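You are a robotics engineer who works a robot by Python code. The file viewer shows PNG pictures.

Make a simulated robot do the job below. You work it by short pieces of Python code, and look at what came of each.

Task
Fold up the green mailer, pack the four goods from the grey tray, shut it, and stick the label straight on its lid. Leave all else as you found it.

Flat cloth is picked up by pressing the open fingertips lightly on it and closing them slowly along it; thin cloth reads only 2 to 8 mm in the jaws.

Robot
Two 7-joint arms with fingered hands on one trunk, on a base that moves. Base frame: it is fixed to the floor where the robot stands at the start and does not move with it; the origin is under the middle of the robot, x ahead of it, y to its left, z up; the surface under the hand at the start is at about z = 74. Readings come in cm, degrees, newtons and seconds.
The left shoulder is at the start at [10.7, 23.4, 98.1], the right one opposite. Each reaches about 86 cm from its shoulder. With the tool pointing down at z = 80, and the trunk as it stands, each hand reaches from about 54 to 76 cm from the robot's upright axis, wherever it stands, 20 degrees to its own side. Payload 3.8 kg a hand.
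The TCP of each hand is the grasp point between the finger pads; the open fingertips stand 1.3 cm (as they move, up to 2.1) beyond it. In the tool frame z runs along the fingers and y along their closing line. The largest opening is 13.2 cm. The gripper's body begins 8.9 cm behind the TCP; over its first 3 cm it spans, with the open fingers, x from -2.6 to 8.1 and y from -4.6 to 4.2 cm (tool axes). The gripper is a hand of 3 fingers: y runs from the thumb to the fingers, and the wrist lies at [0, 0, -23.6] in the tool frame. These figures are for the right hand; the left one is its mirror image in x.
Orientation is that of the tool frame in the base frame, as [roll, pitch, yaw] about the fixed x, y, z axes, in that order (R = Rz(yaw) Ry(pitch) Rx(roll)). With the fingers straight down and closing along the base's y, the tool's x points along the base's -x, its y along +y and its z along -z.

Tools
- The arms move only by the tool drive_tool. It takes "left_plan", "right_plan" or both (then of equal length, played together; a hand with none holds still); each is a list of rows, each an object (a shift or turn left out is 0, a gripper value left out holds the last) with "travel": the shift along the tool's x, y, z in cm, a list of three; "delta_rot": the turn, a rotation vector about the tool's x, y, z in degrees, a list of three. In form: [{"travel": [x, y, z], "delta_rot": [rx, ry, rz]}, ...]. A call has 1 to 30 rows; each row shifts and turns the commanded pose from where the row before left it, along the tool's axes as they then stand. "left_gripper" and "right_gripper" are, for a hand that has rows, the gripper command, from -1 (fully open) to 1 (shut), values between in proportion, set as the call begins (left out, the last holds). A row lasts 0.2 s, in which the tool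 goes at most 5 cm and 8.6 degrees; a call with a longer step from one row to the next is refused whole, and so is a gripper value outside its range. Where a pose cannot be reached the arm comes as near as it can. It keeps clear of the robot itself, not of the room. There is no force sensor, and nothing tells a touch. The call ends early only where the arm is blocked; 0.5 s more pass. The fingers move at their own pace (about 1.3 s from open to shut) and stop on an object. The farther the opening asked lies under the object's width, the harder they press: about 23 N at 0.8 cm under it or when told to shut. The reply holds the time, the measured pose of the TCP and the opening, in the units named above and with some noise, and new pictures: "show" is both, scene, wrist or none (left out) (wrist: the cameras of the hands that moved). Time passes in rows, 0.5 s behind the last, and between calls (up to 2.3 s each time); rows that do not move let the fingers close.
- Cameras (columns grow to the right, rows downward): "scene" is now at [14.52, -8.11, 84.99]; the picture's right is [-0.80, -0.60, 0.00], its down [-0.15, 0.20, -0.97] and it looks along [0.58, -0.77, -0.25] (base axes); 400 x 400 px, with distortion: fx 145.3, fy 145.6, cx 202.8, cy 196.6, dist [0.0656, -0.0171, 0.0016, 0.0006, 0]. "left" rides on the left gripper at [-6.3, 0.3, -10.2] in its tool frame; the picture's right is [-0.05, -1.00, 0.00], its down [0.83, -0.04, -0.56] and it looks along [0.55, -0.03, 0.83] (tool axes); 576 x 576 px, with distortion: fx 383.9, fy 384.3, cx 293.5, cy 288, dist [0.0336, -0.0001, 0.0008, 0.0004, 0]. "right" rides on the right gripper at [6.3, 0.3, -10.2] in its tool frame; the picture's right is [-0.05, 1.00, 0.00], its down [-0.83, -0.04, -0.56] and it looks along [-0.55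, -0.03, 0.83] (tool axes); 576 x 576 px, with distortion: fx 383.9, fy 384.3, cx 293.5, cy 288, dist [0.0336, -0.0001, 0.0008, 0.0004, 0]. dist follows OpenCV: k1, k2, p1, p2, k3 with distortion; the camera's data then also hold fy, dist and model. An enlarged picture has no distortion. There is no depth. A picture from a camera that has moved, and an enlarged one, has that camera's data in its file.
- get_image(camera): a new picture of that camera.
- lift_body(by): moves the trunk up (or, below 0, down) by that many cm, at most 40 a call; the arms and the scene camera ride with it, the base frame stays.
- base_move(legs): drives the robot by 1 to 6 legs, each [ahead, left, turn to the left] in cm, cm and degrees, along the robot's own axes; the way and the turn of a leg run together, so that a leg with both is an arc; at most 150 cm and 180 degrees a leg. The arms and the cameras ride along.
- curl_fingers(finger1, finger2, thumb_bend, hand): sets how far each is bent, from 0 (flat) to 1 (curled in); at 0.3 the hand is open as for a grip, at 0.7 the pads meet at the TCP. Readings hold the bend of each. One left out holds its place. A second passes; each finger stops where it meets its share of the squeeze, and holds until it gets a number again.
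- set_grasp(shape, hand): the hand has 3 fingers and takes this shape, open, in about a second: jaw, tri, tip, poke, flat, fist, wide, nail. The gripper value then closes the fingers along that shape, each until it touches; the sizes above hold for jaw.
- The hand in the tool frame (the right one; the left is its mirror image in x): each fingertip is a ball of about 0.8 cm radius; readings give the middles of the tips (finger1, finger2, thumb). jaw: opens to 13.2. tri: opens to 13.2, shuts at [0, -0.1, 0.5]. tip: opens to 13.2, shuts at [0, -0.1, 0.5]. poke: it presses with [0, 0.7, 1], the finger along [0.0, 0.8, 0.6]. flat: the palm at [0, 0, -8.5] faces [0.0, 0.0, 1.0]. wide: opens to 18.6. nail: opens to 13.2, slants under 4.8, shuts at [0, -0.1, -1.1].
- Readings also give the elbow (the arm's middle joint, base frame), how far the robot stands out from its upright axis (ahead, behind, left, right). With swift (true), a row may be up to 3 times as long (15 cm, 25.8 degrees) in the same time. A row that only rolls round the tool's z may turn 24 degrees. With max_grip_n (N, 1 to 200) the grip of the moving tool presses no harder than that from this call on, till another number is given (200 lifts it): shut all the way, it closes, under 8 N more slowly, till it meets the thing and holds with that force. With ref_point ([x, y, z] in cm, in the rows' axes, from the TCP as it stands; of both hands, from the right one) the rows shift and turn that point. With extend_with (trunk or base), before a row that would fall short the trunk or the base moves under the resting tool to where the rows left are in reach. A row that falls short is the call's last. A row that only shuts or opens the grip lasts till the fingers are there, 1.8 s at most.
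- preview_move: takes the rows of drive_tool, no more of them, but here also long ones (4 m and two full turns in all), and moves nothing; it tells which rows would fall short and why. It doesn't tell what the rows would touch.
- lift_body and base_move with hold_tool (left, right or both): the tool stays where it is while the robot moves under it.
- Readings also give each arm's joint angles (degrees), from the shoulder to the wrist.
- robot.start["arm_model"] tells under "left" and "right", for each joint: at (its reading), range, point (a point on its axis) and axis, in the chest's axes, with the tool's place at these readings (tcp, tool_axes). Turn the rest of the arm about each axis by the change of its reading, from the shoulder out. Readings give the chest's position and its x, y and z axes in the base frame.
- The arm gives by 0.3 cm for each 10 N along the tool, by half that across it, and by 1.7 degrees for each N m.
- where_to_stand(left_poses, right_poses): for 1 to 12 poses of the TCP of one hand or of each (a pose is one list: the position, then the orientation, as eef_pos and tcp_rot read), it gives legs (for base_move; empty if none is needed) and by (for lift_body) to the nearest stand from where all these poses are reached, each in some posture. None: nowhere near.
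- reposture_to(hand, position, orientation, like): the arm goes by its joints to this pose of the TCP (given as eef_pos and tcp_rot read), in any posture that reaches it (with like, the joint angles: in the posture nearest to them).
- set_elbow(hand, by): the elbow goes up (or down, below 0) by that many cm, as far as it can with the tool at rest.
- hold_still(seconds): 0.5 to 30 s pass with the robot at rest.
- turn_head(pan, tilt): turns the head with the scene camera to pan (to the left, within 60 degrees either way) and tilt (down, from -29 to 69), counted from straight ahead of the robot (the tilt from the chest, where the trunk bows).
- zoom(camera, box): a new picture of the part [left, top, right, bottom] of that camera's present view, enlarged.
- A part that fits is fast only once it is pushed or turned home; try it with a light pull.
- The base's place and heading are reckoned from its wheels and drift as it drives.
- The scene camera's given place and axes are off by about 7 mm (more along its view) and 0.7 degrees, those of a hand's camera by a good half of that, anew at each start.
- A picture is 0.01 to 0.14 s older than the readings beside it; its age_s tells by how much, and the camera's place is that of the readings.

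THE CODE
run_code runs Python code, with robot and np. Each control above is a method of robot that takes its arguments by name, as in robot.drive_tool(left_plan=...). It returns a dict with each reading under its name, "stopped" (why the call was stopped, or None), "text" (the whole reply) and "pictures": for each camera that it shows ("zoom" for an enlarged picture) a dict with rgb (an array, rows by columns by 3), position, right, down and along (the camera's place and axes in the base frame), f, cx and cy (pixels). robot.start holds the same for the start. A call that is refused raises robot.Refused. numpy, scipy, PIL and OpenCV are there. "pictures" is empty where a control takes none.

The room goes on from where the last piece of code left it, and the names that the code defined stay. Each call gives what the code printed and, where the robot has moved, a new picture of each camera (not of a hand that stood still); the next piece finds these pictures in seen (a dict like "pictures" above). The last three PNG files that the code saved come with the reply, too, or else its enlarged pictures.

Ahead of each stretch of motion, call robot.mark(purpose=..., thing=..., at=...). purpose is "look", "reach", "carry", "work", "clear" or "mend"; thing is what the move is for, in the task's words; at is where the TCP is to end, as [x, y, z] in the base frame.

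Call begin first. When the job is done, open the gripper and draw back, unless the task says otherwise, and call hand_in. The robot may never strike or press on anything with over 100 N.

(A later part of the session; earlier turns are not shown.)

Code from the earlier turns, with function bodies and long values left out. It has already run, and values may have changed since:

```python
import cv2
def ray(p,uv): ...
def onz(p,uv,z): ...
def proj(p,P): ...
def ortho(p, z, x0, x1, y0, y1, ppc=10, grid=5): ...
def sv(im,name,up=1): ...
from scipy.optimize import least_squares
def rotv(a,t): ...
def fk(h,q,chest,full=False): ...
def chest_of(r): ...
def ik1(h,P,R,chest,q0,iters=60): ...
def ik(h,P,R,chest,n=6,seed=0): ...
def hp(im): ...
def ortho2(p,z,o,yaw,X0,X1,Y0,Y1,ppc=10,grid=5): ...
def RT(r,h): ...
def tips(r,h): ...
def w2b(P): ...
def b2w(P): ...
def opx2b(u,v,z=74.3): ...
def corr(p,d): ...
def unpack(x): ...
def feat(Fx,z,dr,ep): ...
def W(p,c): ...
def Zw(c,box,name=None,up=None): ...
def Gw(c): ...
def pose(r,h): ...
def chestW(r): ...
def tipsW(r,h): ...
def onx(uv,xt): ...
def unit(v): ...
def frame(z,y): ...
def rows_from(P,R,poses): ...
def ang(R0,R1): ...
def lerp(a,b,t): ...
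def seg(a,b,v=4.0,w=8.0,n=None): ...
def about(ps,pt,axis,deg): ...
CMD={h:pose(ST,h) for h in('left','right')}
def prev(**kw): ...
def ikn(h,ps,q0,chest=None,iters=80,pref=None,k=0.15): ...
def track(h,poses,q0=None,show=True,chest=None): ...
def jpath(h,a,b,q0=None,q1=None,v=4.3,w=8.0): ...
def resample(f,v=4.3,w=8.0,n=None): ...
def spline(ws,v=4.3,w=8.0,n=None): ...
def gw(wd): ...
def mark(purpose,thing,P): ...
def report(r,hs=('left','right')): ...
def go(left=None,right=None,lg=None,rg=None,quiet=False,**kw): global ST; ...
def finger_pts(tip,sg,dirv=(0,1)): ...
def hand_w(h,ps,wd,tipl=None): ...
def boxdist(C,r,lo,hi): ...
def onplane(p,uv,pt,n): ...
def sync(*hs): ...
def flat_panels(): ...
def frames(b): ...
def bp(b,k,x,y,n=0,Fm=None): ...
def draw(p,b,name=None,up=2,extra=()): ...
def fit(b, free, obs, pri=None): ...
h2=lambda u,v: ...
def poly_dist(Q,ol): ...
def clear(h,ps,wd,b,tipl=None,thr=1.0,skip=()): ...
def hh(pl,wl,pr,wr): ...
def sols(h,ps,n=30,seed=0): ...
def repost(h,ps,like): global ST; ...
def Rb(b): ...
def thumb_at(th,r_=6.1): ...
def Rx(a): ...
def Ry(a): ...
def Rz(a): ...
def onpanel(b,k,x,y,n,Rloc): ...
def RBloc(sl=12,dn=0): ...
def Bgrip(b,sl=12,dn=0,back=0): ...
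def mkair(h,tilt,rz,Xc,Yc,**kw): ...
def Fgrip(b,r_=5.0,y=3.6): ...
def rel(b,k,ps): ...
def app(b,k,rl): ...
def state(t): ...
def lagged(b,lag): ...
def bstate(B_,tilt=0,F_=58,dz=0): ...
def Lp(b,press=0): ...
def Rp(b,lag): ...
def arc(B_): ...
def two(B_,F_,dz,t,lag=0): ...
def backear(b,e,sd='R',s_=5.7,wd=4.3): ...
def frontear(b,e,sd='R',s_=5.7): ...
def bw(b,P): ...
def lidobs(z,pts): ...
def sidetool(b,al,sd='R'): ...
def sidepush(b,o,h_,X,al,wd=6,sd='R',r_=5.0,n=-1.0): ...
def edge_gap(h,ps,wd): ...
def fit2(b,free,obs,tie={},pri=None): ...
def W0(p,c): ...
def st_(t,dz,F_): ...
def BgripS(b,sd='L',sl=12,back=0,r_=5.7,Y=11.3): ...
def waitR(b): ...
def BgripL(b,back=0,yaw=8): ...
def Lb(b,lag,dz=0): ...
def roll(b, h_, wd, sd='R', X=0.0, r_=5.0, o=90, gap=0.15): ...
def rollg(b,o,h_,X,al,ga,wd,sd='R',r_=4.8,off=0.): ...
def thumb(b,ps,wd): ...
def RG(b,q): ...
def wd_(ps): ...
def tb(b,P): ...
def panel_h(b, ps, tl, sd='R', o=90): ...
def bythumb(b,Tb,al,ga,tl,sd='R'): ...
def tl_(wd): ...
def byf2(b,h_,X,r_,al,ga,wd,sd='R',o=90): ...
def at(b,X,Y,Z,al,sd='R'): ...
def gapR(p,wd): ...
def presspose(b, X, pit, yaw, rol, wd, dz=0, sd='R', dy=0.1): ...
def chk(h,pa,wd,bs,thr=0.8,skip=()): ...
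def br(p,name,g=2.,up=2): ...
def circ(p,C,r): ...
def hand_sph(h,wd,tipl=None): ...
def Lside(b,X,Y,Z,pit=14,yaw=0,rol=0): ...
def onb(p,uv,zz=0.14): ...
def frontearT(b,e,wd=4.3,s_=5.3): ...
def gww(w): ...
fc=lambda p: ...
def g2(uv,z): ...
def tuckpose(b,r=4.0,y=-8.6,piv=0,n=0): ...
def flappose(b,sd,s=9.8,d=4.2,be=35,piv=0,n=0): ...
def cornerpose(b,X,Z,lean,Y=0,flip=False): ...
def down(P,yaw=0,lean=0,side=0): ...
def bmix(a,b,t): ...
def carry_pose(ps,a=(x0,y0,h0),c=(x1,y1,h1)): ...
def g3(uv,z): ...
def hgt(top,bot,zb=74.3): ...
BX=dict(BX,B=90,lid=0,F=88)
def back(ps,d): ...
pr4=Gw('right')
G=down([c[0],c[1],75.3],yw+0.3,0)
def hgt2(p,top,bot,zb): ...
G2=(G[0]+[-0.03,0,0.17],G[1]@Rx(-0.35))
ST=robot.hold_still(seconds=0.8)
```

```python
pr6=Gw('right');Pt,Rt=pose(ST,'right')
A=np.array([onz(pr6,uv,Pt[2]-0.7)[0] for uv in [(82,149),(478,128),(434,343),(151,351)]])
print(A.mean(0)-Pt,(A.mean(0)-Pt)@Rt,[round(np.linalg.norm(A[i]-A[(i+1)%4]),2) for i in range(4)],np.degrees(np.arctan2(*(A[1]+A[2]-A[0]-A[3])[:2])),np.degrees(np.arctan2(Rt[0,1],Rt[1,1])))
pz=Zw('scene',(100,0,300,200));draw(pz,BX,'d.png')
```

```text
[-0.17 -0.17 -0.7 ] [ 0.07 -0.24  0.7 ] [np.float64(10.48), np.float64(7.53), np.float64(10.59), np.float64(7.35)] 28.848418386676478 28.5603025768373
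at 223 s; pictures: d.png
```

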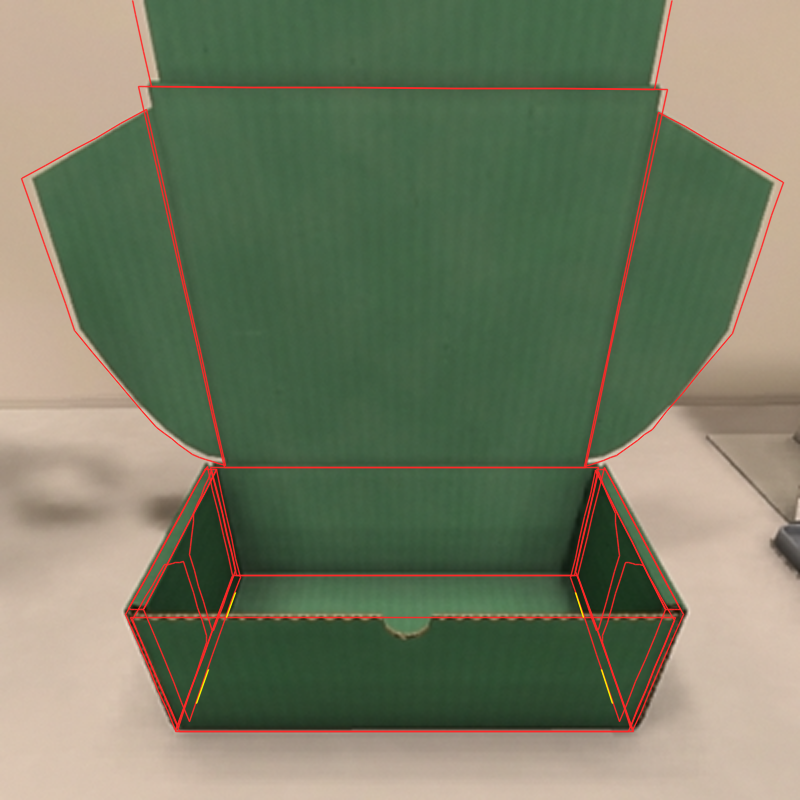

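```python
BX['B']=89
def boxP(X,Y,z): P=bp(BX,'base',X,Y,0);P[2]=z;return P
T1=down(boxP(-2.7,0.25,75.72),BX['rz'],0)
rP=spline([CMD['right'],down([12.3,-38,83],-25,0),down([14.5,-22,86.3],-12,0),down(boxP(-3.0,-4,86),-1,0),down(boxP(-2.7,0.2,82.5),BX['rz'],0),down(boxP(-2.7,0.25,77.2),BX['rz'],0)],3.4,6)
rP+=[(T1[0]+[0,0,0.5],T1[1]),T1]
chk('right',rP,10.6,BX,thr=1.0,skip=('base',))
print(np.round([tb(BX,p[0]) for p in rP],1))
r=prev(right=rP)
if not any('short' in k for k in r):
    mark('carry','booklet',T1[0]);go(right=rP)
```

```text
16 [-2.7  0.3  2.1] {'table': (0.9, 'f1dist')}
17 [-2.7  0.3  1.6] {'table': (0.4, 'f1dist')}
[[[ -8.  -39.1   6.9]]

 [[ -7.6 -36.8   8.9]]

 [[ -7.2 -33.8  10.1]]

 [[ -6.8 -30.8  10.9]]

 [[ -6.3 -27.7  11.5]]

 [[ -5.9 -24.6  12. ]]

 [[ -5.5 -21.4  12.1]]

 [[ -5.  -18.3  12.1]]

 [[ -4.5 -15.1  12.1]]

 [[ -4.  -12.   12.1]]

 [[ -3.6  -8.8  12. ]]

 [[ -3.2  -5.6  11.9]]

 [[ -2.9  -2.6  11.4]]

 [[ -2.7  -0.2   9.3]]

 [[ -2.7   0.2   6.2]]

 [[ -2.7   0.3   3. ]]

 [[ -2.7   0.3   2.1]]

 [[ -2.7   0.3   1.6]]]
every row is in reach
right fingertips at the last pose, as now bent (base frame): [[57.9, -43.0, 75.0], [60.3, -43.7, 75.0], [56.1, -54.8, 75.1]]
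right tcp [17.2  -0.72 75.65] err [ 0.01  0.06 -0.07] aerr [ 0.1 -0.2 -0.3] w 9.37 q [ 81  25 -66  83  65 -89 -18]
t 227.1 stopped None chest [-28.34  -1.42 113.82]
at 227 s; pictures: scene, right
```

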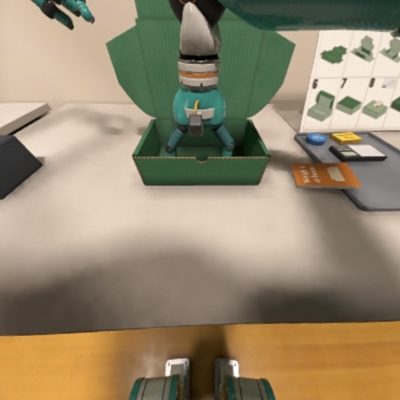

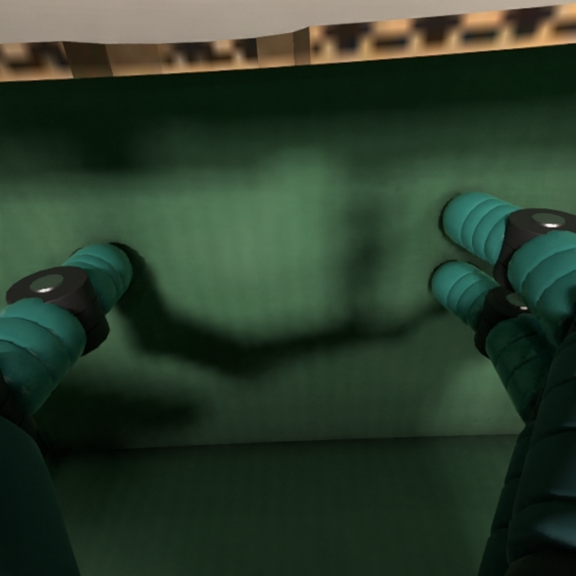

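```python
pa=Zw('scene',(280,130,375,225),'a.png',2)
pl_=Gw('left');sv(pl_['rgb'],'l.png',1)
```

```text
at 227 s; pictures: a.png, l.png
```

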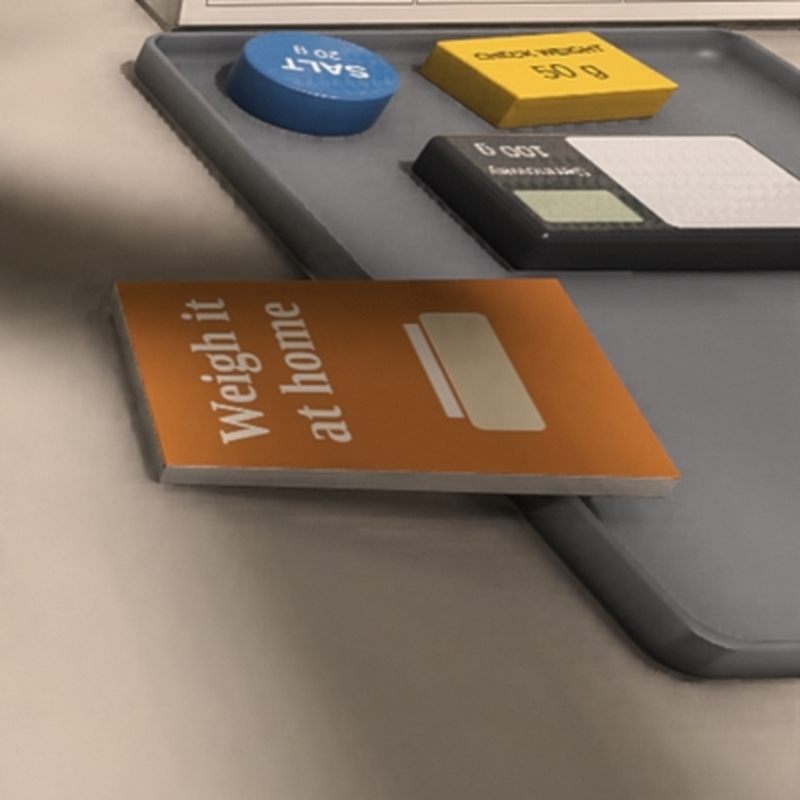

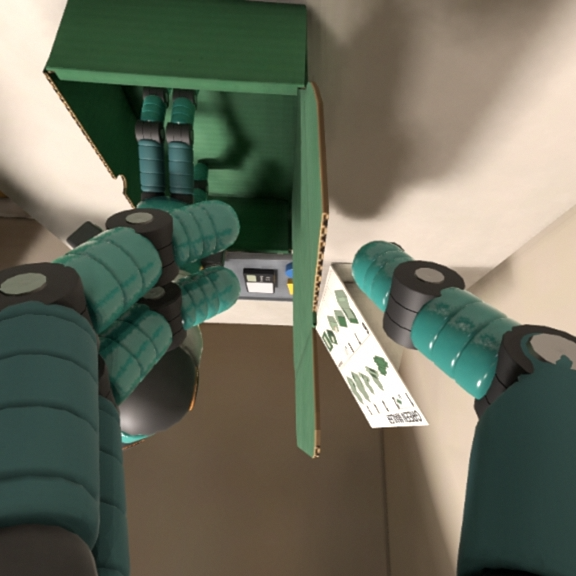

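```python
def a2(uv,z): return onz(pa,h2(*uv),z)[0]
def fitbook(obs,v0):
    def mk(v):
        R=Rz(v[2])@Rx(-v[3]);return R,np.array([v[0],v[1],74.0])  # origin: middle of the low (left) bottom edge
    def rs(v):
        R,t=mk(v);return np.concatenate([np.cross(ray(p,uv)[0],R@np.array(L)+t-p['position']) for p,uv,L in obs])
    so=least_squares(rs,v0);print(so.x,np.linalg.norm(so.fun.reshape(-1,3),axis=1));return mk(so.x)
bobs=[(pa,h2(116,282),(3.7,0,0.6)),(pa,h2(558,279),(3.7,-10.5,0.6)),(pa,h2(681,477),(-3.7,-10.5,0.6)),(pa,h2(163,465),(-3.7,0,0.6)),(pa,h2(160,483),(-3.7,0,0)),(pa,h2(672,494),(-3.7,-10.5,0))]
RB,tB=fitbook(bobs,[14,-21,0,10])
print('rim',a2((522,500),74.0),a2((560,497),75.3),a2((305,279),74.0),a2((335,279),75.3))
print('scale',[g3(uv,75.78) for uv in [(293,232),(585,230),(696,320),(388,316)]],[g3(uv,74.4) for uv in [(270,262),(362,353),(661,352)]])
print('scale R',[onz(pr6,uv,75.78)[0] for uv in [(324,396),(373,456)]],[onz(pr4,uv,75.78)[0] for uv in [(294,364),(345,418)]])
print('yel',[g3(uv,75.6) for uv in [(297,145),(440,138),(515,186),(368,192)]],[g3(uv,74.4) for uv in [(276,172),(348,224),(490,214)]])
print('yel R',[onz(pr6,uv,75.6)[0] for uv in [(386,486),(475,449),(504,478),(417,513)]])
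print('tin',[a2(uv,75.8) for uv in [(243,58),(400,82),(300,32),(345,106)]],a2((320,135),74.4))
```

```text
[ 15.22 -22.32 -12.59  10.22] [0.2  0.11 0.1  0.06 0.08 0.06]
rim [ 10.92 -30.4   74.  ] [  9.75 -29.69  75.3 ] [ 20.18 -29.51  74.  ] [ 18.38 -28.74  75.3 ]
scale [array([ 25.31, -35.23,  75.78]), array([ 25.49, -45.53,  75.78]), array([ 20.04, -45.05,  75.78]), array([ 20.23, -35.38,  75.78])] [array([ 25.67, -35.5 ,  74.4 ]), array([ 20.2 , -35.48,  74.4 ]), array([ 20.28, -45.35,  74.4 ])]
scale R [array([ 19.68, -44.87,  75.78]), array([ 25.43, -44.92,  75.78])] [array([ 20.03, -44.9 ,  75.78]), array([ 25.53, -44.8 ,  75.78])]
yel [array([ 32.06, -39.33,  75.6 ]), array([ 32.67, -45.28,  75.6 ]), array([ 28.9, -45.6,  75.6]), array([ 28.44, -39.87,  75.6 ])] [array([ 32.27, -39.38,  74.4 ]), array([ 28.31, -39.88,  74.4 ]), array([ 29.06, -45.71,  74.4 ])]
yel R [array([ 28.92, -45.63,  75.6 ]), array([ 27.98, -39.92,  75.6 ]), array([ 31.63, -39.32,  75.6 ]), array([ 32.88, -45.2 ,  75.6 ])]
tin [array([ 30.33, -31.4 ,  75.8 ]), array([ 28.69, -35.91,  75.8 ]), array([ 32.24, -34.3 ,  75.8 ]), array([ 27.1 , -33.24,  75.8 ])] [ 27.74 -33.55  74.4 ]
at 227 s; pictures: none, as the robot has not moved
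```

```python
sync('right')
GS=down([22.8,-40.22,75.85],0.7,0)
rP=spline([CMD['right'],down(boxP(-2.7,0,82),0,0),down(boxP(-2.9,-4,85.3),0,0),down([18,-20,85.3],0,0),down([21.5,-34,83.5],0.5,0),down([22.8,-40.1,79.5],0.7,0),down([22.8,-40.22,76.8],0.7,0)],4.2,8)+[GS]
chk('right',rP,11.7,BX,thr=1.0,skip=('base',))
r=prev(right=rP)
if not any('short' in k for k in r):
    mark('reach','scale',GS[0]);go(right=rP,rg=gw(11.7),max_grip_n=14)
    print(tipsW(ST,'right'))
```

```text
12 [  2.8 -39.2   2.6] {'tray': (-0.0, 'f1dist'), 'goods': (-0.8, 'f1dist')}
13 [  2.8 -39.2   1.7] {'table': (0.5, 'f1dist'), 'tray': (-0.8, 'f1dist'), 'goods': (-0.8, 'f1dist')}
every row is in reach
right fingertips at the last pose, as now bent (base frame): [[53.1, -83.0, 75.5], [55.5, -83.6, 75.5], [51.6, -94.2, 75.7]]
right tcp [ 22.93 -39.91  76.03] err [0.13 0.31 0.18] aerr [-0.1  0.1  0. ] w 11.75 q [ 64  66 -52  79  78 -80 -66]
t 230.3 stopped None chest [-28.3   -1.39 113.81]
[[ 21.59 -33.21  75.56]
 [ 24.04 -33.33  75.55]
 [ 22.99 -46.8   75.6 ]]
at 230 s; pictures: scene, right
```

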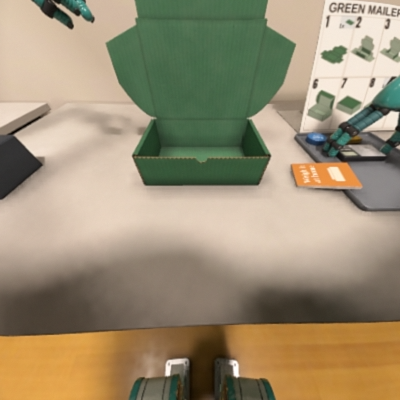

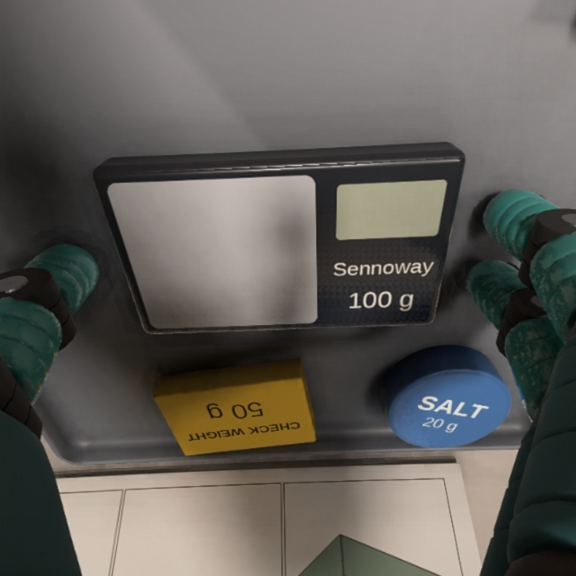

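```python
pr7=Gw('right');pz7=Zw('right',(130,320,530,500),'z.png')
A=np.array([onz(pr7,uv,75.72)[0] for uv in [(93,171),(466,155),(435,323),(146,333)]])
print(A.mean(0),[round(np.linalg.norm(A[i]-A[(i+1)%4]),2) for i in range(4)],np.degrees(np.arctan2(*(A[1]+A[2]-A[0]-A[3])[:2])))
sync('right');c=A.mean(0)
GS=down([c[0],c[1],75.68],0.7,0)
if np.linalg.norm(GS[0]-CMD['right'][0])<0.9:
    go(right=[GS],quiet=True);print(tipsW(ST,'right'))
    go(right=[GS],rg=gw(8.8),max_grip_n=14);print(tipsW(ST,'right'))
```

```text
[ 22.5  -40.24  75.72] [np.float64(9.74), np.float64(5.57), np.float64(9.91), np.float64(5.57)] -0.5720332669366529
[[ 21.16 -33.69  75.26]
 [ 23.61 -33.81  75.25]
 [ 22.56 -47.29  75.3 ]]
right tcp [ 22.36 -40.25  75.75] err [-0.14 -0.01  0.07] aerr [0.1 0.1 0.2] w 9.29 q [ 63  67 -52  80  78 -79 -66]
t 232.1 stopped None chest [-28.31  -1.37 113.81]
[[ 21.08 -34.94  75.28]
 [ 23.42 -34.92  75.17]
 [ 22.45 -46.18  75.37]]
at 232 s; pictures: scene, right, z.png
```

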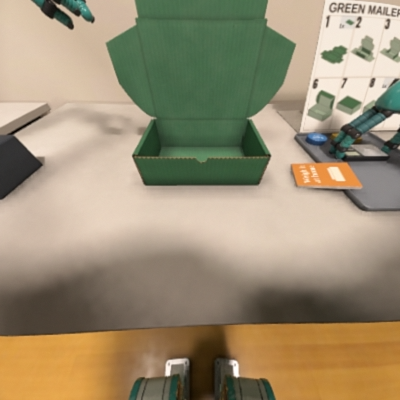

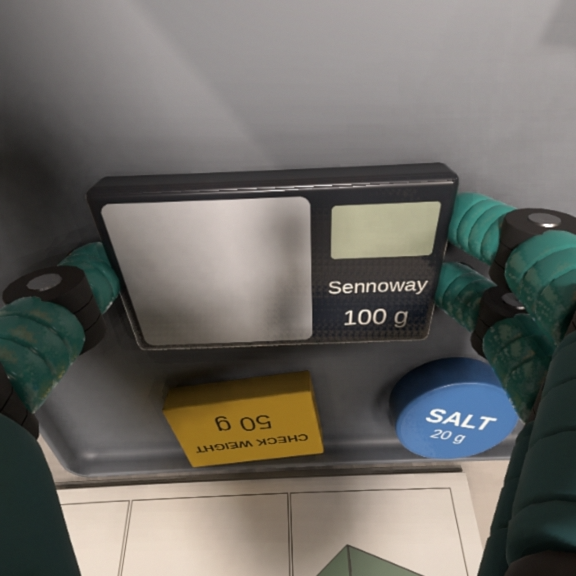

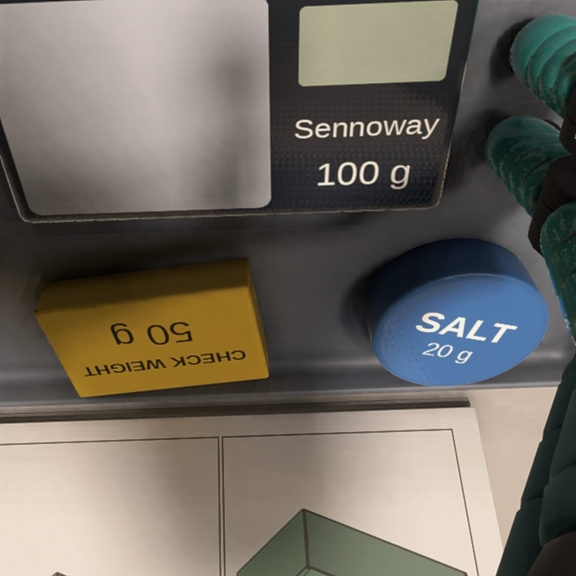

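```python
T2=down(boxP(-3.6,0,75.68),BX['rz'],0)
mark('carry','scale',T2[0])
w0=ST['right_width']
go(right=[(GS[0]+[0,0,z],GS[1]) for z in(0.7,1.8,3.2)])
if abs(ST['right_width']-w0)<0.25:
    rP=spline([CMD['right'],down([21.3,-37,83],0.5,0),down([18,-22,86],0,0),down(boxP(-3.4,-4,85.8),0,0),down(boxP(-3.6,0,82.5),BX['rz'],0),down(boxP(-3.6,0,77.2),BX['rz'],0)],3.8,6)
    rP+=[(T2[0]+[0,0,0.5],T2[1]),T2]
    chk('right',rP,9.7,BX,thr=1.0,skip=('base',))
    go(right=rP)
```

```text
right tcp [ 22.43 -40.58  78.82] err [-0.07 -0.34 -0.06] aerr [-0.2 -0.1  0.1] w 9.13 q [ 66  70 -52  82  80 -82 -65]
t 233.2 stopped None chest [-28.3   -1.4  113.82]
13 [-3.6 -0.   2. ] {'table': (0.9, 'f1dist')}
14 [-3.6 -0.   1.5] {'table': (0.4, 'f1dist')}
right tcp [16.03 -1.08 75.63] err [-0.26 -0.05 -0.05] aerr [0.2 0.2 0.2] w 9.1 q [ 80  26 -66  87  65 -90 -17]
t 236.7 stopped None chest [-28.36  -1.4  113.88]
at 237 s; pictures: scene, right
```

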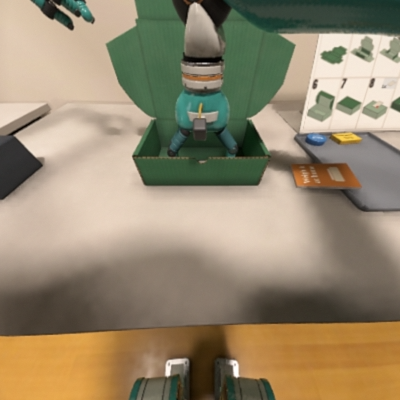

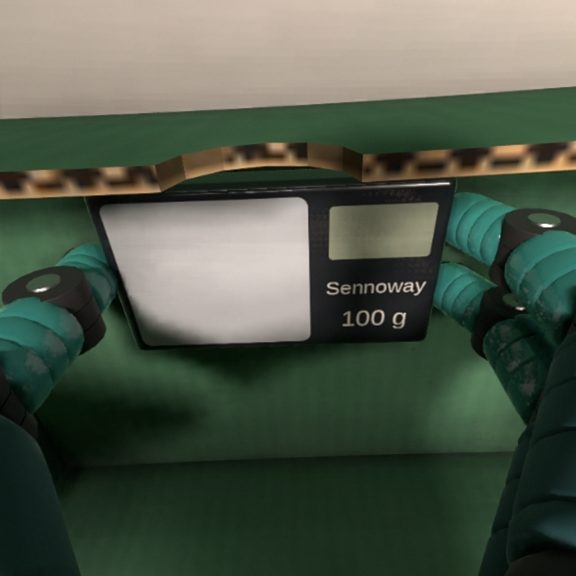

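```python
for z in(75.5,75.7):
    A=np.array([onz(pz7,uv,z)[0] for uv in [(35,312),(253,284),(269,377),(80,397)]])
    print(z,A.mean(0),[round(np.linalg.norm(A[i]-A[(i+1)%4]),2) for i in range(4)],np.degrees(np.arctan2(*(A[1]+A[2]-A[0]-A[3])[:2])))
print(hgt2(pz7,(253,284),(247,257),74.4),hgt2(pz7,(465,270),(462,238),74.4))
TT=np.array([onz(pz7,uv,75.8)[0] for uv in [(372,340),(548,320),(465,270),(455,386)]]);print(TT,TT.mean(0))
A=np.array([onz(pz7,uv,75.6)[0] for uv in [(35,312),(253,284),(269,377),(80,397)]]);c=A.mean(0)
GY=down([c[0],c[1],75.95],7.5,5)
sync('right');P0=CMD['right']
rP=[P0]+spline([P0,down(boxP(-3.7,0,82),0,0),down(boxP(-3.4,-4,85.3),0,0),down([19.5,-22,85.3],2,2),down([26.5,-36,83.5],5,4),down([c[0]-0.3,c[1]+0.1,79.5],7.5,5),down([c[0]-0.05,c[1],76.9],7.5,5)],4.2,8)+[GY]
chk('right',rP,10.6,BX,thr=1.0,skip=('base',))
r=prev(right=rP);print(len(rP))
```

```text
75.5 [ 30.35 -42.48  75.5 ] [np.float64(6.1), np.float64(4.08), np.float64(6.02), np.float64(4.02)] -8.06429154924204
75.7 [ 30.09 -42.43  75.7 ] [np.float64(5.98), np.float64(4.0), np.float64(5.9), np.float64(3.94)] -8.064291549242027
(array([ 27.97, -39.83,  74.4 ]), array([ 27.97, -39.69,  75.43])) (array([ 27.46, -33.88,  74.4 ]), array([ 27.59, -34.14,  75.48]))
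[[ 29.92 -36.39  75.8 ]
 [ 29.25 -31.68  75.8 ]
 [ 27.26 -34.32  75.8 ]
 [ 32.17 -33.66  75.8 ]] [ 29.65 -34.01  75.8 ]
0 [-3.9 -0.   1.5] {'table': (0.3, 'f2dist')}
14 [ 10.2 -41.4   2.8] {'tray': (-0.0, 'f1dist'), 'goods': (-0.8, 'f1dist')}
15 [ 10.3 -41.4   1.8] {'table': (0.5, 'f1dist'), 'tray': (-0.8, 'f1dist'), 'goods': (-0.8, 'f1dist')}
every row is in reach
right fingertips at the last pose, as now bent (base frame): [[59.0, -87.6, 75.6], [61.4, -87.9, 75.8], [58.8, -98.8, 75.9]]
16
at 237 s; pictures: scene
```

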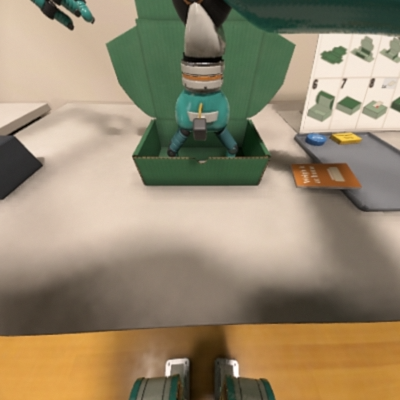

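```python
GY=down([30.25,-42.45,75.8],8,3)
up=[P0,(P0[0]+[0,0,1.0],P0[1]),(P0[0]+[0,0,4],P0[1]),down(boxP(-3.7,-0.5,83),0,0)]
rP=spline([up[-1],down(boxP(-3.4,-4.5,85.3),0,0),down([19.5,-22,85.3],2,2),down([26.5,-36,83.5],5,3),down([30.0,-42.35,79.5],8,3),down([30.22,-42.45,76.8],8,3)],4.2,8)+[GY]
r=prev(right=up+rP)
if not any('short' in k for k in r):
    mark('clear','scale',up[-1][0]);go(right=up,rg=gw(10.8),quiet=True)
    mark('reach','check weight',GY[0]);go(right=rP,rg=gw(7.5))
    print(tipsW(ST,'right'))
```

```text
every row is in reach
right fingertips at the last pose, as now bent (base frame): [[59.0, -87.6, 75.5], [61.4, -87.9, 75.6], [58.8, -98.9, 75.7]]
right tcp [ 30.51 -42.86  75.98] err [ 0.26 -0.41  0.18] aerr [-0.5 -0.1  0. ] w 7.52 q [ 72  56 -53  53  77 -78 -89]
t 242.0 stopped None chest [-28.31  -1.38 113.82]
[[ 28.7  -38.57  75.34]
 [ 31.1  -38.28  75.54]
 [ 31.19 -47.51  75.62]]
at 242 s; pictures: scene, right
```

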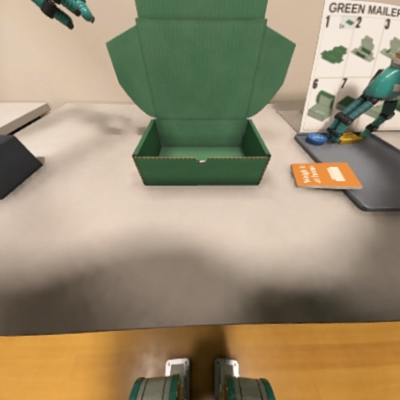

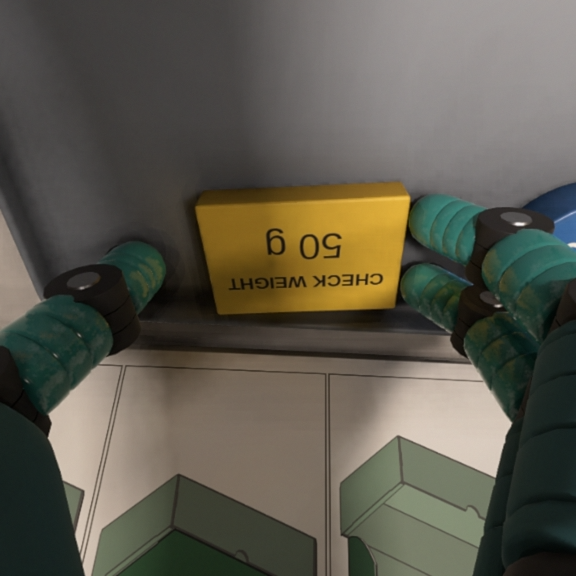

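```python
pr8=Gw('right')
A=np.array([onz(pr8,uv,75.6)[0] for uv in [(195,205),(409,195),(394,308),(218,314)]]);c=A.mean(0)
print(c,[round(np.linalg.norm(A[i]-A[(i+1)%4]),2) for i in range(4)],np.degrees(np.arctan2(*(A[1]+A[2]-A[0]-A[3])[:2])))
sync('right')
GY=down([c[0],c[1],75.7],8,1.5);GY=(GY[0],GY[1]@Rx(-0.4))
go(right=[GY],quiet=True);print(tipsW(ST,'right'))
go(right=[GY],rg=gw(5.0),max_grip_n=12);print(tipsW(ST,'right'))
```

```text
[ 30.14 -42.48  75.6 ] [np.float64(5.9), np.float64(4.02), np.float64(5.96), np.float64(3.99)] -7.917092826726816
[[ 28.07 -37.95  75.4 ]
 [ 30.48 -37.66  75.54]
 [ 30.57 -46.89  75.51]]
right tcp [ 29.87 -42.26  75.93] err [-0.27  0.22  0.23] aerr [ 0.2  0.  -0.1] w 5.5 q [ 73  55 -53  52  78 -79 -89]
t 243.6 stopped None chest [-28.3   -1.38 113.81]
[[ 28.12 -38.88  75.43]
 [ 30.6  -38.47  75.53]
 [ 30.36 -45.74  75.52]]
at 244 s; pictures: scene, right
```

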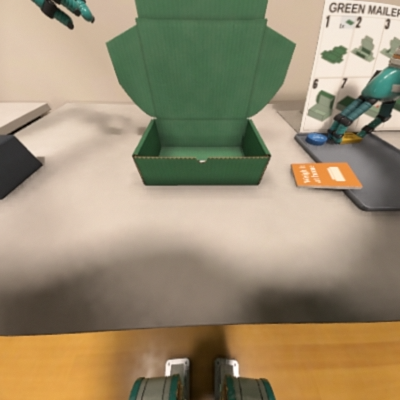

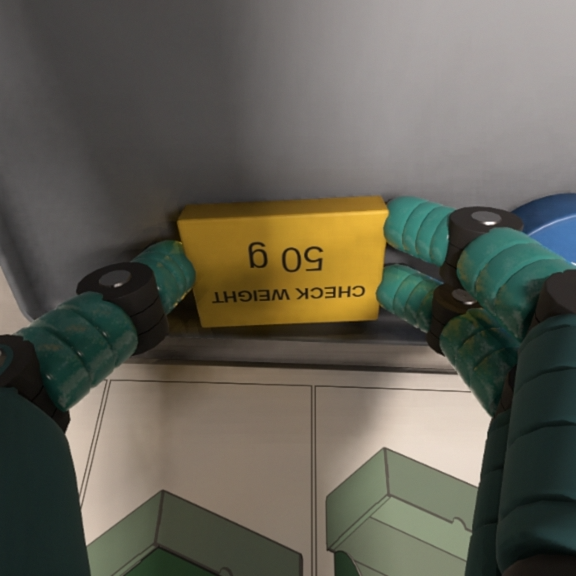

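```python
T3=down(boxP(2.3,-3.7,75.9),BX['rz'],4)
mark('carry','check weight',T3[0])
pA=Gw('right')
go(right=[(GY[0]+[-0.1*z,0,z],GY[1]) for z in(0.7,1.8,3.2)])
print(ST['right_fingertips'])
pa2=Zw('scene',(320,110,380,170),'a.png',2)
```

```text
right tcp [ 29.78 -42.37  78.91] err [-0.04  0.11  0.01] aerr [-0.1  0.1 -0.1] w 5.5 q [ 74  59 -55  57  80 -81 -86]
t 244.6 stopped None chest [-28.28  -1.37 113.81]
[[1.28, 3.59, 0.5], [-1.24, 3.65, 0.47], [0.0, -3.52, 0.37]]
at 245 s; pictures: scene, right, a.png
```

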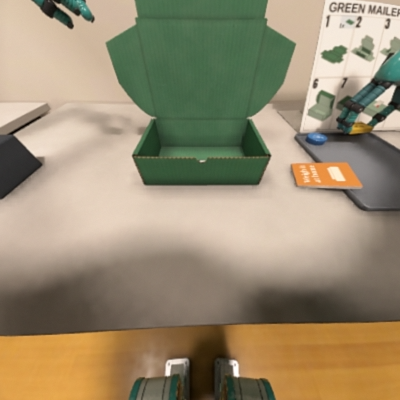

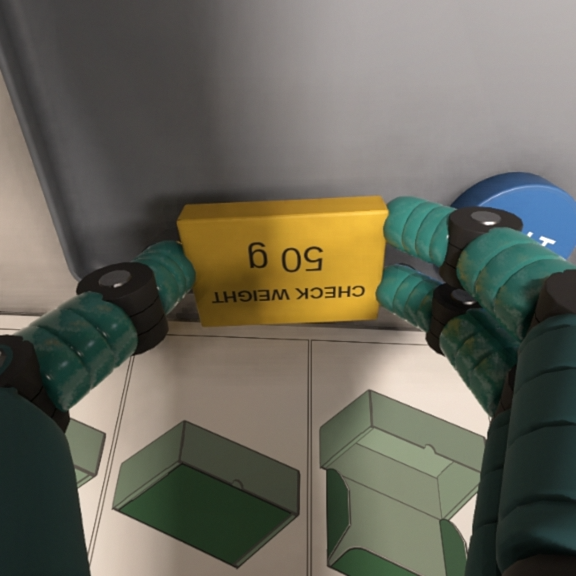

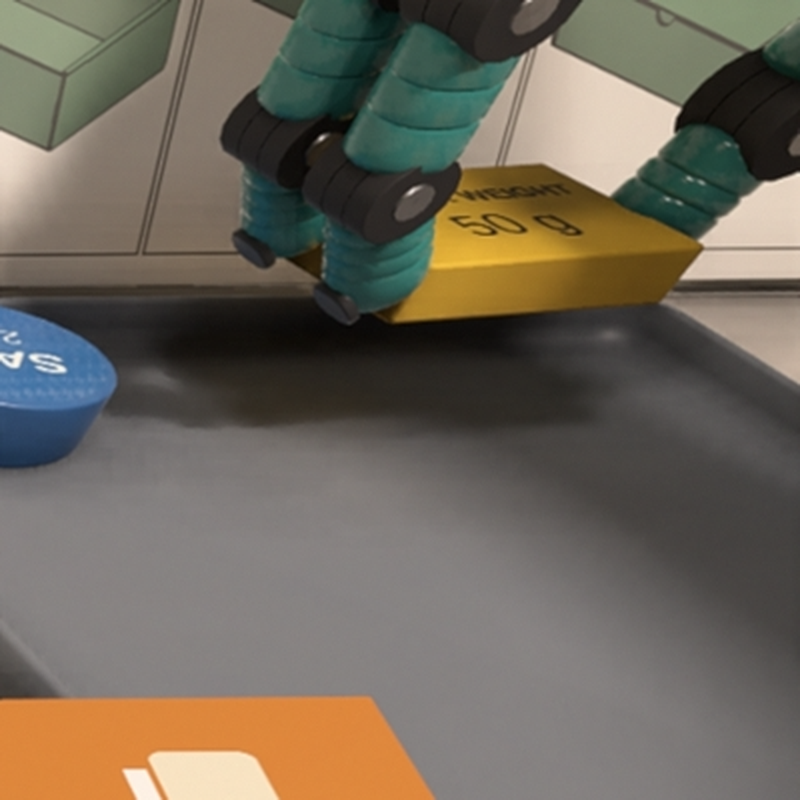

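```python
T3=down(boxP(2.1,-3.7,75.85),BX['rz'],3.5)
rP=spline([CMD['right'],down([26,-37,83],6,3),down([21.2,-23,85.6],2,5),down(boxP(1.3,-7,85.5),0,5),down(boxP(1.9,-3.7,82.3),BX['rz'],4.5),down(boxP(2.1,-3.7,77.3),BX['rz'],3.5)],3.8,6)
rP+=[(T3[0]+[0,0,0.5],T3[1]),T3]
chk('right',rP,6.0,BX,thr=1.6,skip=('base',))
r=prev(right=rP)
if not any('short' in k for k in r): go(right=rP)
```

```text
12 [ 2.1 -3.7  3.1] {'sR': (1.5, 'thprox-'), 'iR': (1.4, 'thprox-')}
13 [ 2.1 -3.7  2.2] {'sR': (1.4, 'thprox+'), 'iR': (1.3, 'thprox-'), 'table': (1.0, 'f1dist')}
14 [ 2.1 -3.7  1.7] {'eBR': (1.6, 'thprox+'), 'sR': (1.5, 'thprox+'), 'iR': (1.3, 'thprox-'), 'table': (0.5, 'f1dist')}
every row is in reach
right fingertips at the last pose, as now bent (base frame): [[60.9, -50.2, 75.4], [63.2, -50.8, 75.5], [60.2, -57.5, 75.5]]
right tcp [21.92 -4.55 75.85] err [-0.07  0.18  0.  ] aerr [ 0.1 -0.3  0. ] w 5.5 q [ 81  29 -65  80  64 -86 -25]
t 247.9 stopped None chest [-28.28  -1.37 113.82]
at 248 s; pictures: scene, right
```

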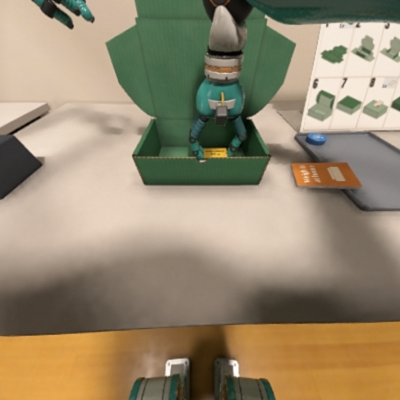

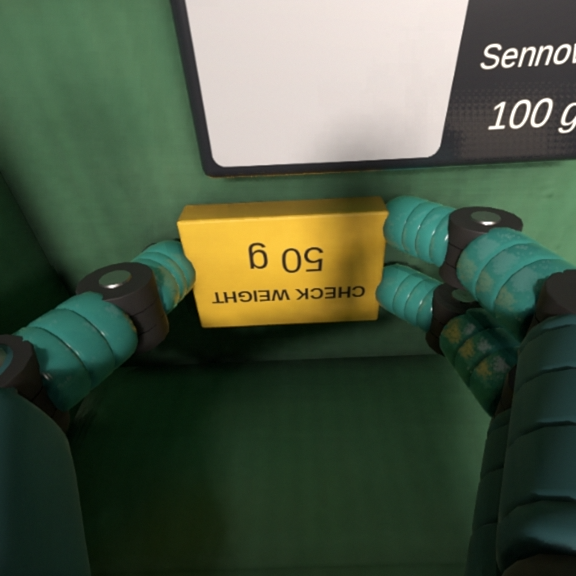

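```python
pt=Zw('scene',(292,120,342,170),'a.png',2)
```

```text
at 248 s; pictures: a.png
```

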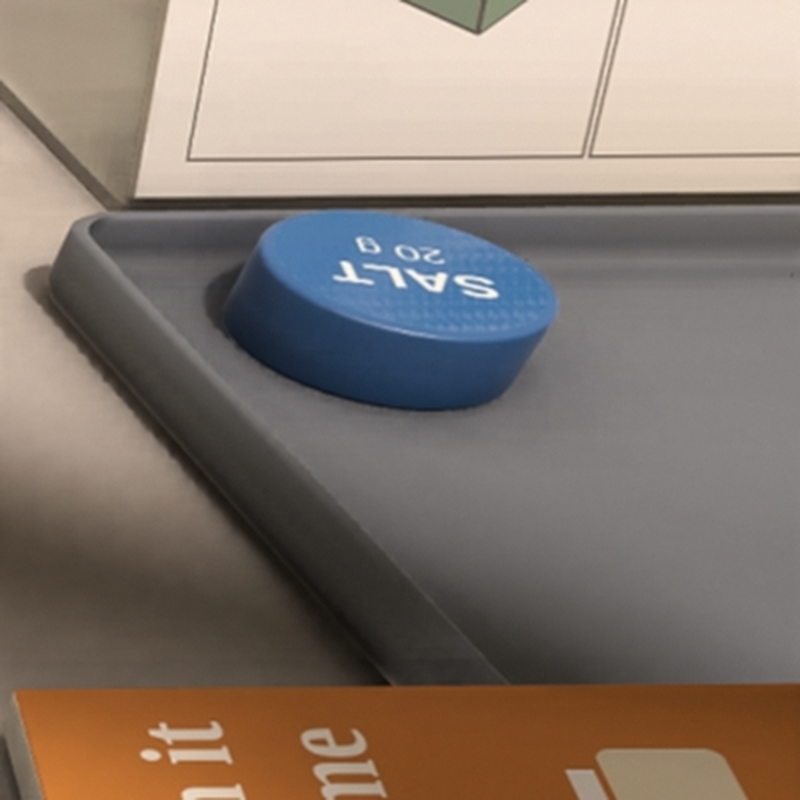

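```python
ims=[ortho2(p,z,(0,0),0,22,38,-42,-26,ppc=25,grid=2) for p,z in((pt,75.6),(pr7,75.6),(pt,74.4),(pr7,74.4))]
sv(np.vstack([np.hstack(ims[:2]),np.hstack(ims[2:])]),'o.png',1)
print(hgt2(pt,h2(468,341),h2(430,409),74.4), hgt2(pt,h2(75,222),h2(48,290),74.0))
```

```text
(array([ 27.69, -33.97,  74.4 ]), array([ 27.74, -33.92,  75.66])) (array([ 32.72, -29.43,  74.  ]), array([ 32.77, -29.35,  75.31]))
at 248 s; pictures: o.png
```

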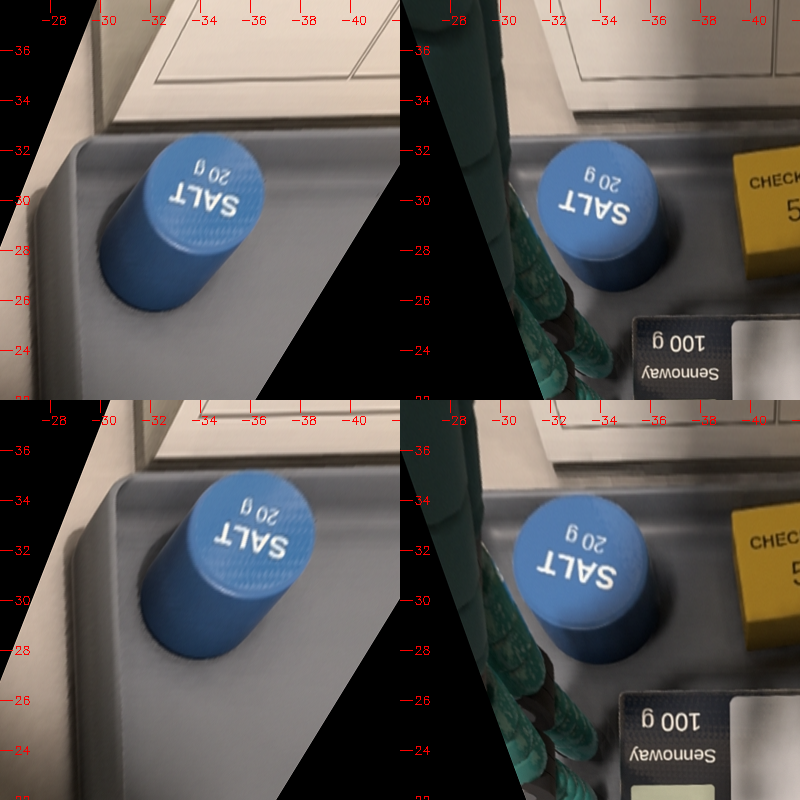

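```python
sync('right');P0=CMD['right']
up=[P0,(P0[0]+[-0.05,0,1.0],P0[1]),(P0[0]+[-0.2,0,4],P0[1]),down(boxP(1.4,-4.0,83.3),0,4.5)]
GT=down([29.85,-34.3,77.3],0,2)
rP=spline([up[-1],down(boxP(1.0,-7.5,85.3),0,5),down([21.2,-22,85.0],0,5),down([26.5,-32,82],0,3),down([29.7,-34.3,78.6],0,2)],4.2,8)+[GT]
chk('right',up+rP,6.7,BX,thr=1.0,skip=('base',))
r=prev(right=up+rP)
if not any('short' in k for k in r):
    mark('clear','check weight',up[-1][0]);go(right=up,rg=gw(6.7),quiet=True)
    mark('reach','salt tin',GT[0]);go(right=rP,rg=gw(5.4))
    print(tipsW(ST,'right'))
```

```text
0 [ 2.  -3.5  1.7] {'table': (0.5, 'f1dist')}
12 [  9.8 -33.3   4.4] {'card': (0.8, 'plug'), 'goods': (0.9, 'thdist')}
13 [  9.9 -33.3   3.1] {'tray': (0.5, 'f1dist'), 'card': (0.7, 'plug'), 'goods': (-0.4, 'thdist')}
every row is in reach
right fingertips at the last pose, as now bent (base frame): [[60.9, -81.0, 76.8], [63.2, -81.6, 76.9], [60.2, -88.3, 77.0]]
right tcp [ 29.84 -34.39  77.25] err [-0.01 -0.09 -0.05] aerr [-0.1  0.3 -0.1] w 5.36 q [ 74  53 -55  63  75 -82 -66]
t 252.3 stopped None chest [-28.45  -1.32 113.72]
[[ 28.67 -30.93  76.73]
 [ 31.11 -30.96  76.81]
 [ 29.84 -37.97  76.91]]
at 252 s; pictures: scene, right
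```

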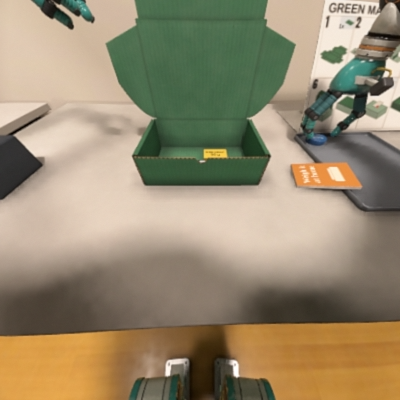

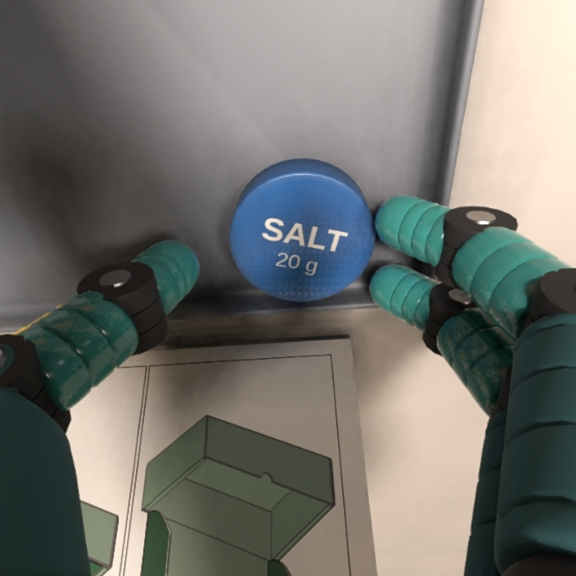

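```python
pr9=Gw('right')
TT=np.array([onz(pr9,uv,75.65)[0] for uv in [(231,236),(376,236),(303,171),(303,302),(251,190),(355,190),(252,283),(355,283)]])
def fitc(T):
    so=least_squares(lambda v:np.hypot(T[:,0]-v[0],T[:,1]-v[1])-v[2],[*T.mean(0)[:2],2.4]);return so.x,so.fun
print(fitc(TT))
print('rim',[onz(pr9,uv,75.3)[0] for uv in [(474,20),(484,20),(448,180),(456,180)]],[onz(pr9,uv,74.4)[0] for uv in [(462,20),(437,180)]])
im=pr9['rgb'].copy()
for t in tipsW(ST,'right'):
    uv=proj(pr9,t[None])[0];cv2.circle(im,tuple(np.round(uv).astype(int)),int(0.8*pr9['f']/((t-pr9['position'])@pr9['along'])),(255,0,0),1)
sv(im[120:360,130:490].copy(),'z.png',2)
```

```text
(array([ 29.85, -33.83,   2.45]), array([-0.03, -0.03,  0.01,  0.02,  0.04, -0.02, -0.02,  0.03]))
rim [array([ 24.  , -29.39,  75.3 ]), array([ 24.02, -29.15,  75.3 ]), array([ 28.04, -29.25,  75.3 ]), array([ 28.05, -29.  ,  75.3 ])] [array([ 24.02, -29.36,  74.4 ]), array([ 28.36, -29.26,  74.4 ])]
at 252 s; pictures: z.png
```

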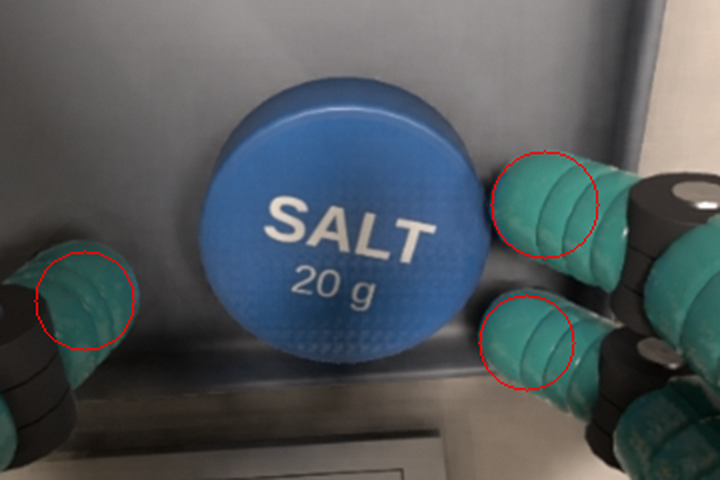

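```python
sync('right')
GT=down([29.82,-33.98,75.75],0,1);GT=(GT[0],GT[1]@Rx(-0.4))
go(right=[(GT[0]+[0,0,1.2],GT[1]),(GT[0]+[0,0,0.5],GT[1]),GT]);print(tipsW(ST,'right'))
if abs(pose(ST,'right')[0][2]-75.8)<0.35:
    go(right=[GT],rg=gw(3.5),max_grip_n=12);print(tipsW(ST,'right'))
```

```text
right tcp [ 29.68 -33.85  75.94] err [-0.14  0.13  0.19] aerr [-0.  -0.2 -0.2] w 5.35 q [ 74  52 -55  62  74 -81 -67]
t 253.4 stopped None chest [-28.44  -1.31 113.72]
[[ 28.51 -30.38  75.46]
 [ 30.95 -30.42  75.52]
 [ 29.67 -37.43  75.56]]
right tcp [ 29.74 -33.83  75.79] err [-0.08  0.15  0.04] aerr [-0.  -0.2 -0.2] w 4.18 q [ 74  52 -55  62  74 -81 -67]
t 254.7 stopped None chest [-28.43  -1.32 113.72]
[[ 28.59 -30.99  75.3 ]
 [ 30.92 -30.97  75.31]
 [ 29.75 -36.69  75.33]]
at 255 s; pictures: scene, right
```

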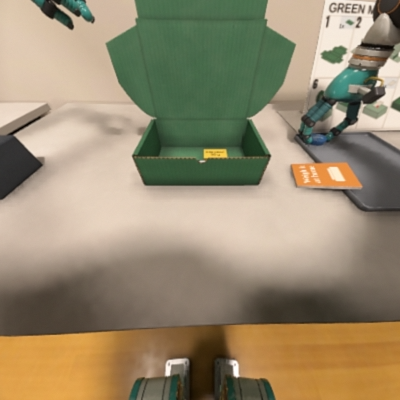

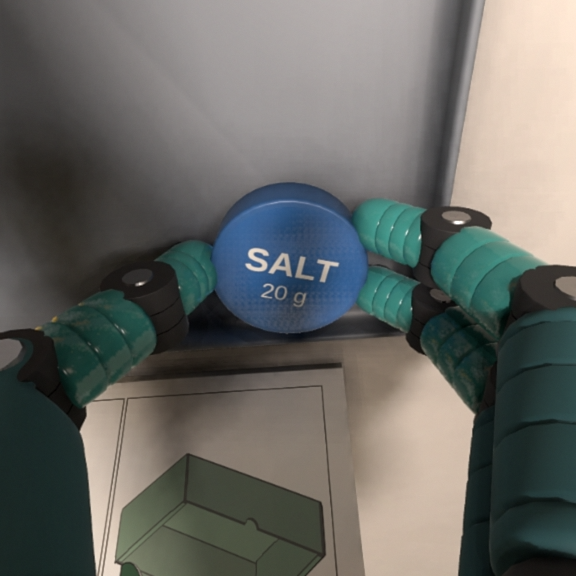

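```python
T4=down(boxP(2.2,4.1,75.8),BX['rz'],3.5)
mark('carry','salt tin',T4[0]);w0=ST['right_width']
go(right=[(GT[0]+[-0.12*z,0,z],GT[1]) for z in(0.7,1.8,3.2)])
rP=spline([CMD['right'],down([25.0,-31,82.5],0,3),down([21.0,-21,85.4],0,5),down(boxP(1.0,0,85.5),0,5),down(boxP(1.9,4.1,82.3),BX['rz'],4.5),down(boxP(2.2,4.1,77.3),BX['rz'],3.5)],3.8,6)
rP+=[(T4[0]+[0,0,0.5],T4[1]),T4]
chk('right',rP,4.4,BX,thr=1.3,skip=('base',))
print(min(hh(CMD['left'],3.6,p,4.4) for p in rP))
r=prev(right=rP)
if abs(ST['right_width']-w0)<0.25 and not any('short' in k for k in r): go(right=rP)
```

```text
right tcp [ 29.34 -33.96  79.12] err [-0.09  0.02  0.17] aerr [-0.  -0.2 -0.3] w 4.13 q [ 76  56 -56  67  77 -83 -65]
t 255.7 stopped None chest [-28.43  -1.32 113.72]
12 [2.2 4.1 3.1] {'iL': (1.2, 'f1prox-')}
13 [2.2 4.1 2.1] {'iL': (1.2, 'f2prox-'), 'table': (0.9, 'f1dist')}
14 [2.2 4.1 1.6] {'iL': (1.2, 'f2prox-'), 'table': (0.4, 'f1dist')}
(10.2, 'f1dist', 'wrist')
every row is in reach
right fingertips at the last pose, as now bent (base frame): [[62.9, -43.6, 75.4], [65.2, -44.1, 75.5], [62.6, -49.3, 75.6]]
right tcp [22.13  3.1  76.02] err [0.05 0.02 0.22] aerr [ 0.2 -0.1 -0. ] w 4.08 q [ 86  17 -67  67  64 -85 -24]
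t 259.2 stopped None chest [-28.49  -1.29 113.84]
at 259 s; pictures: scene, right
```

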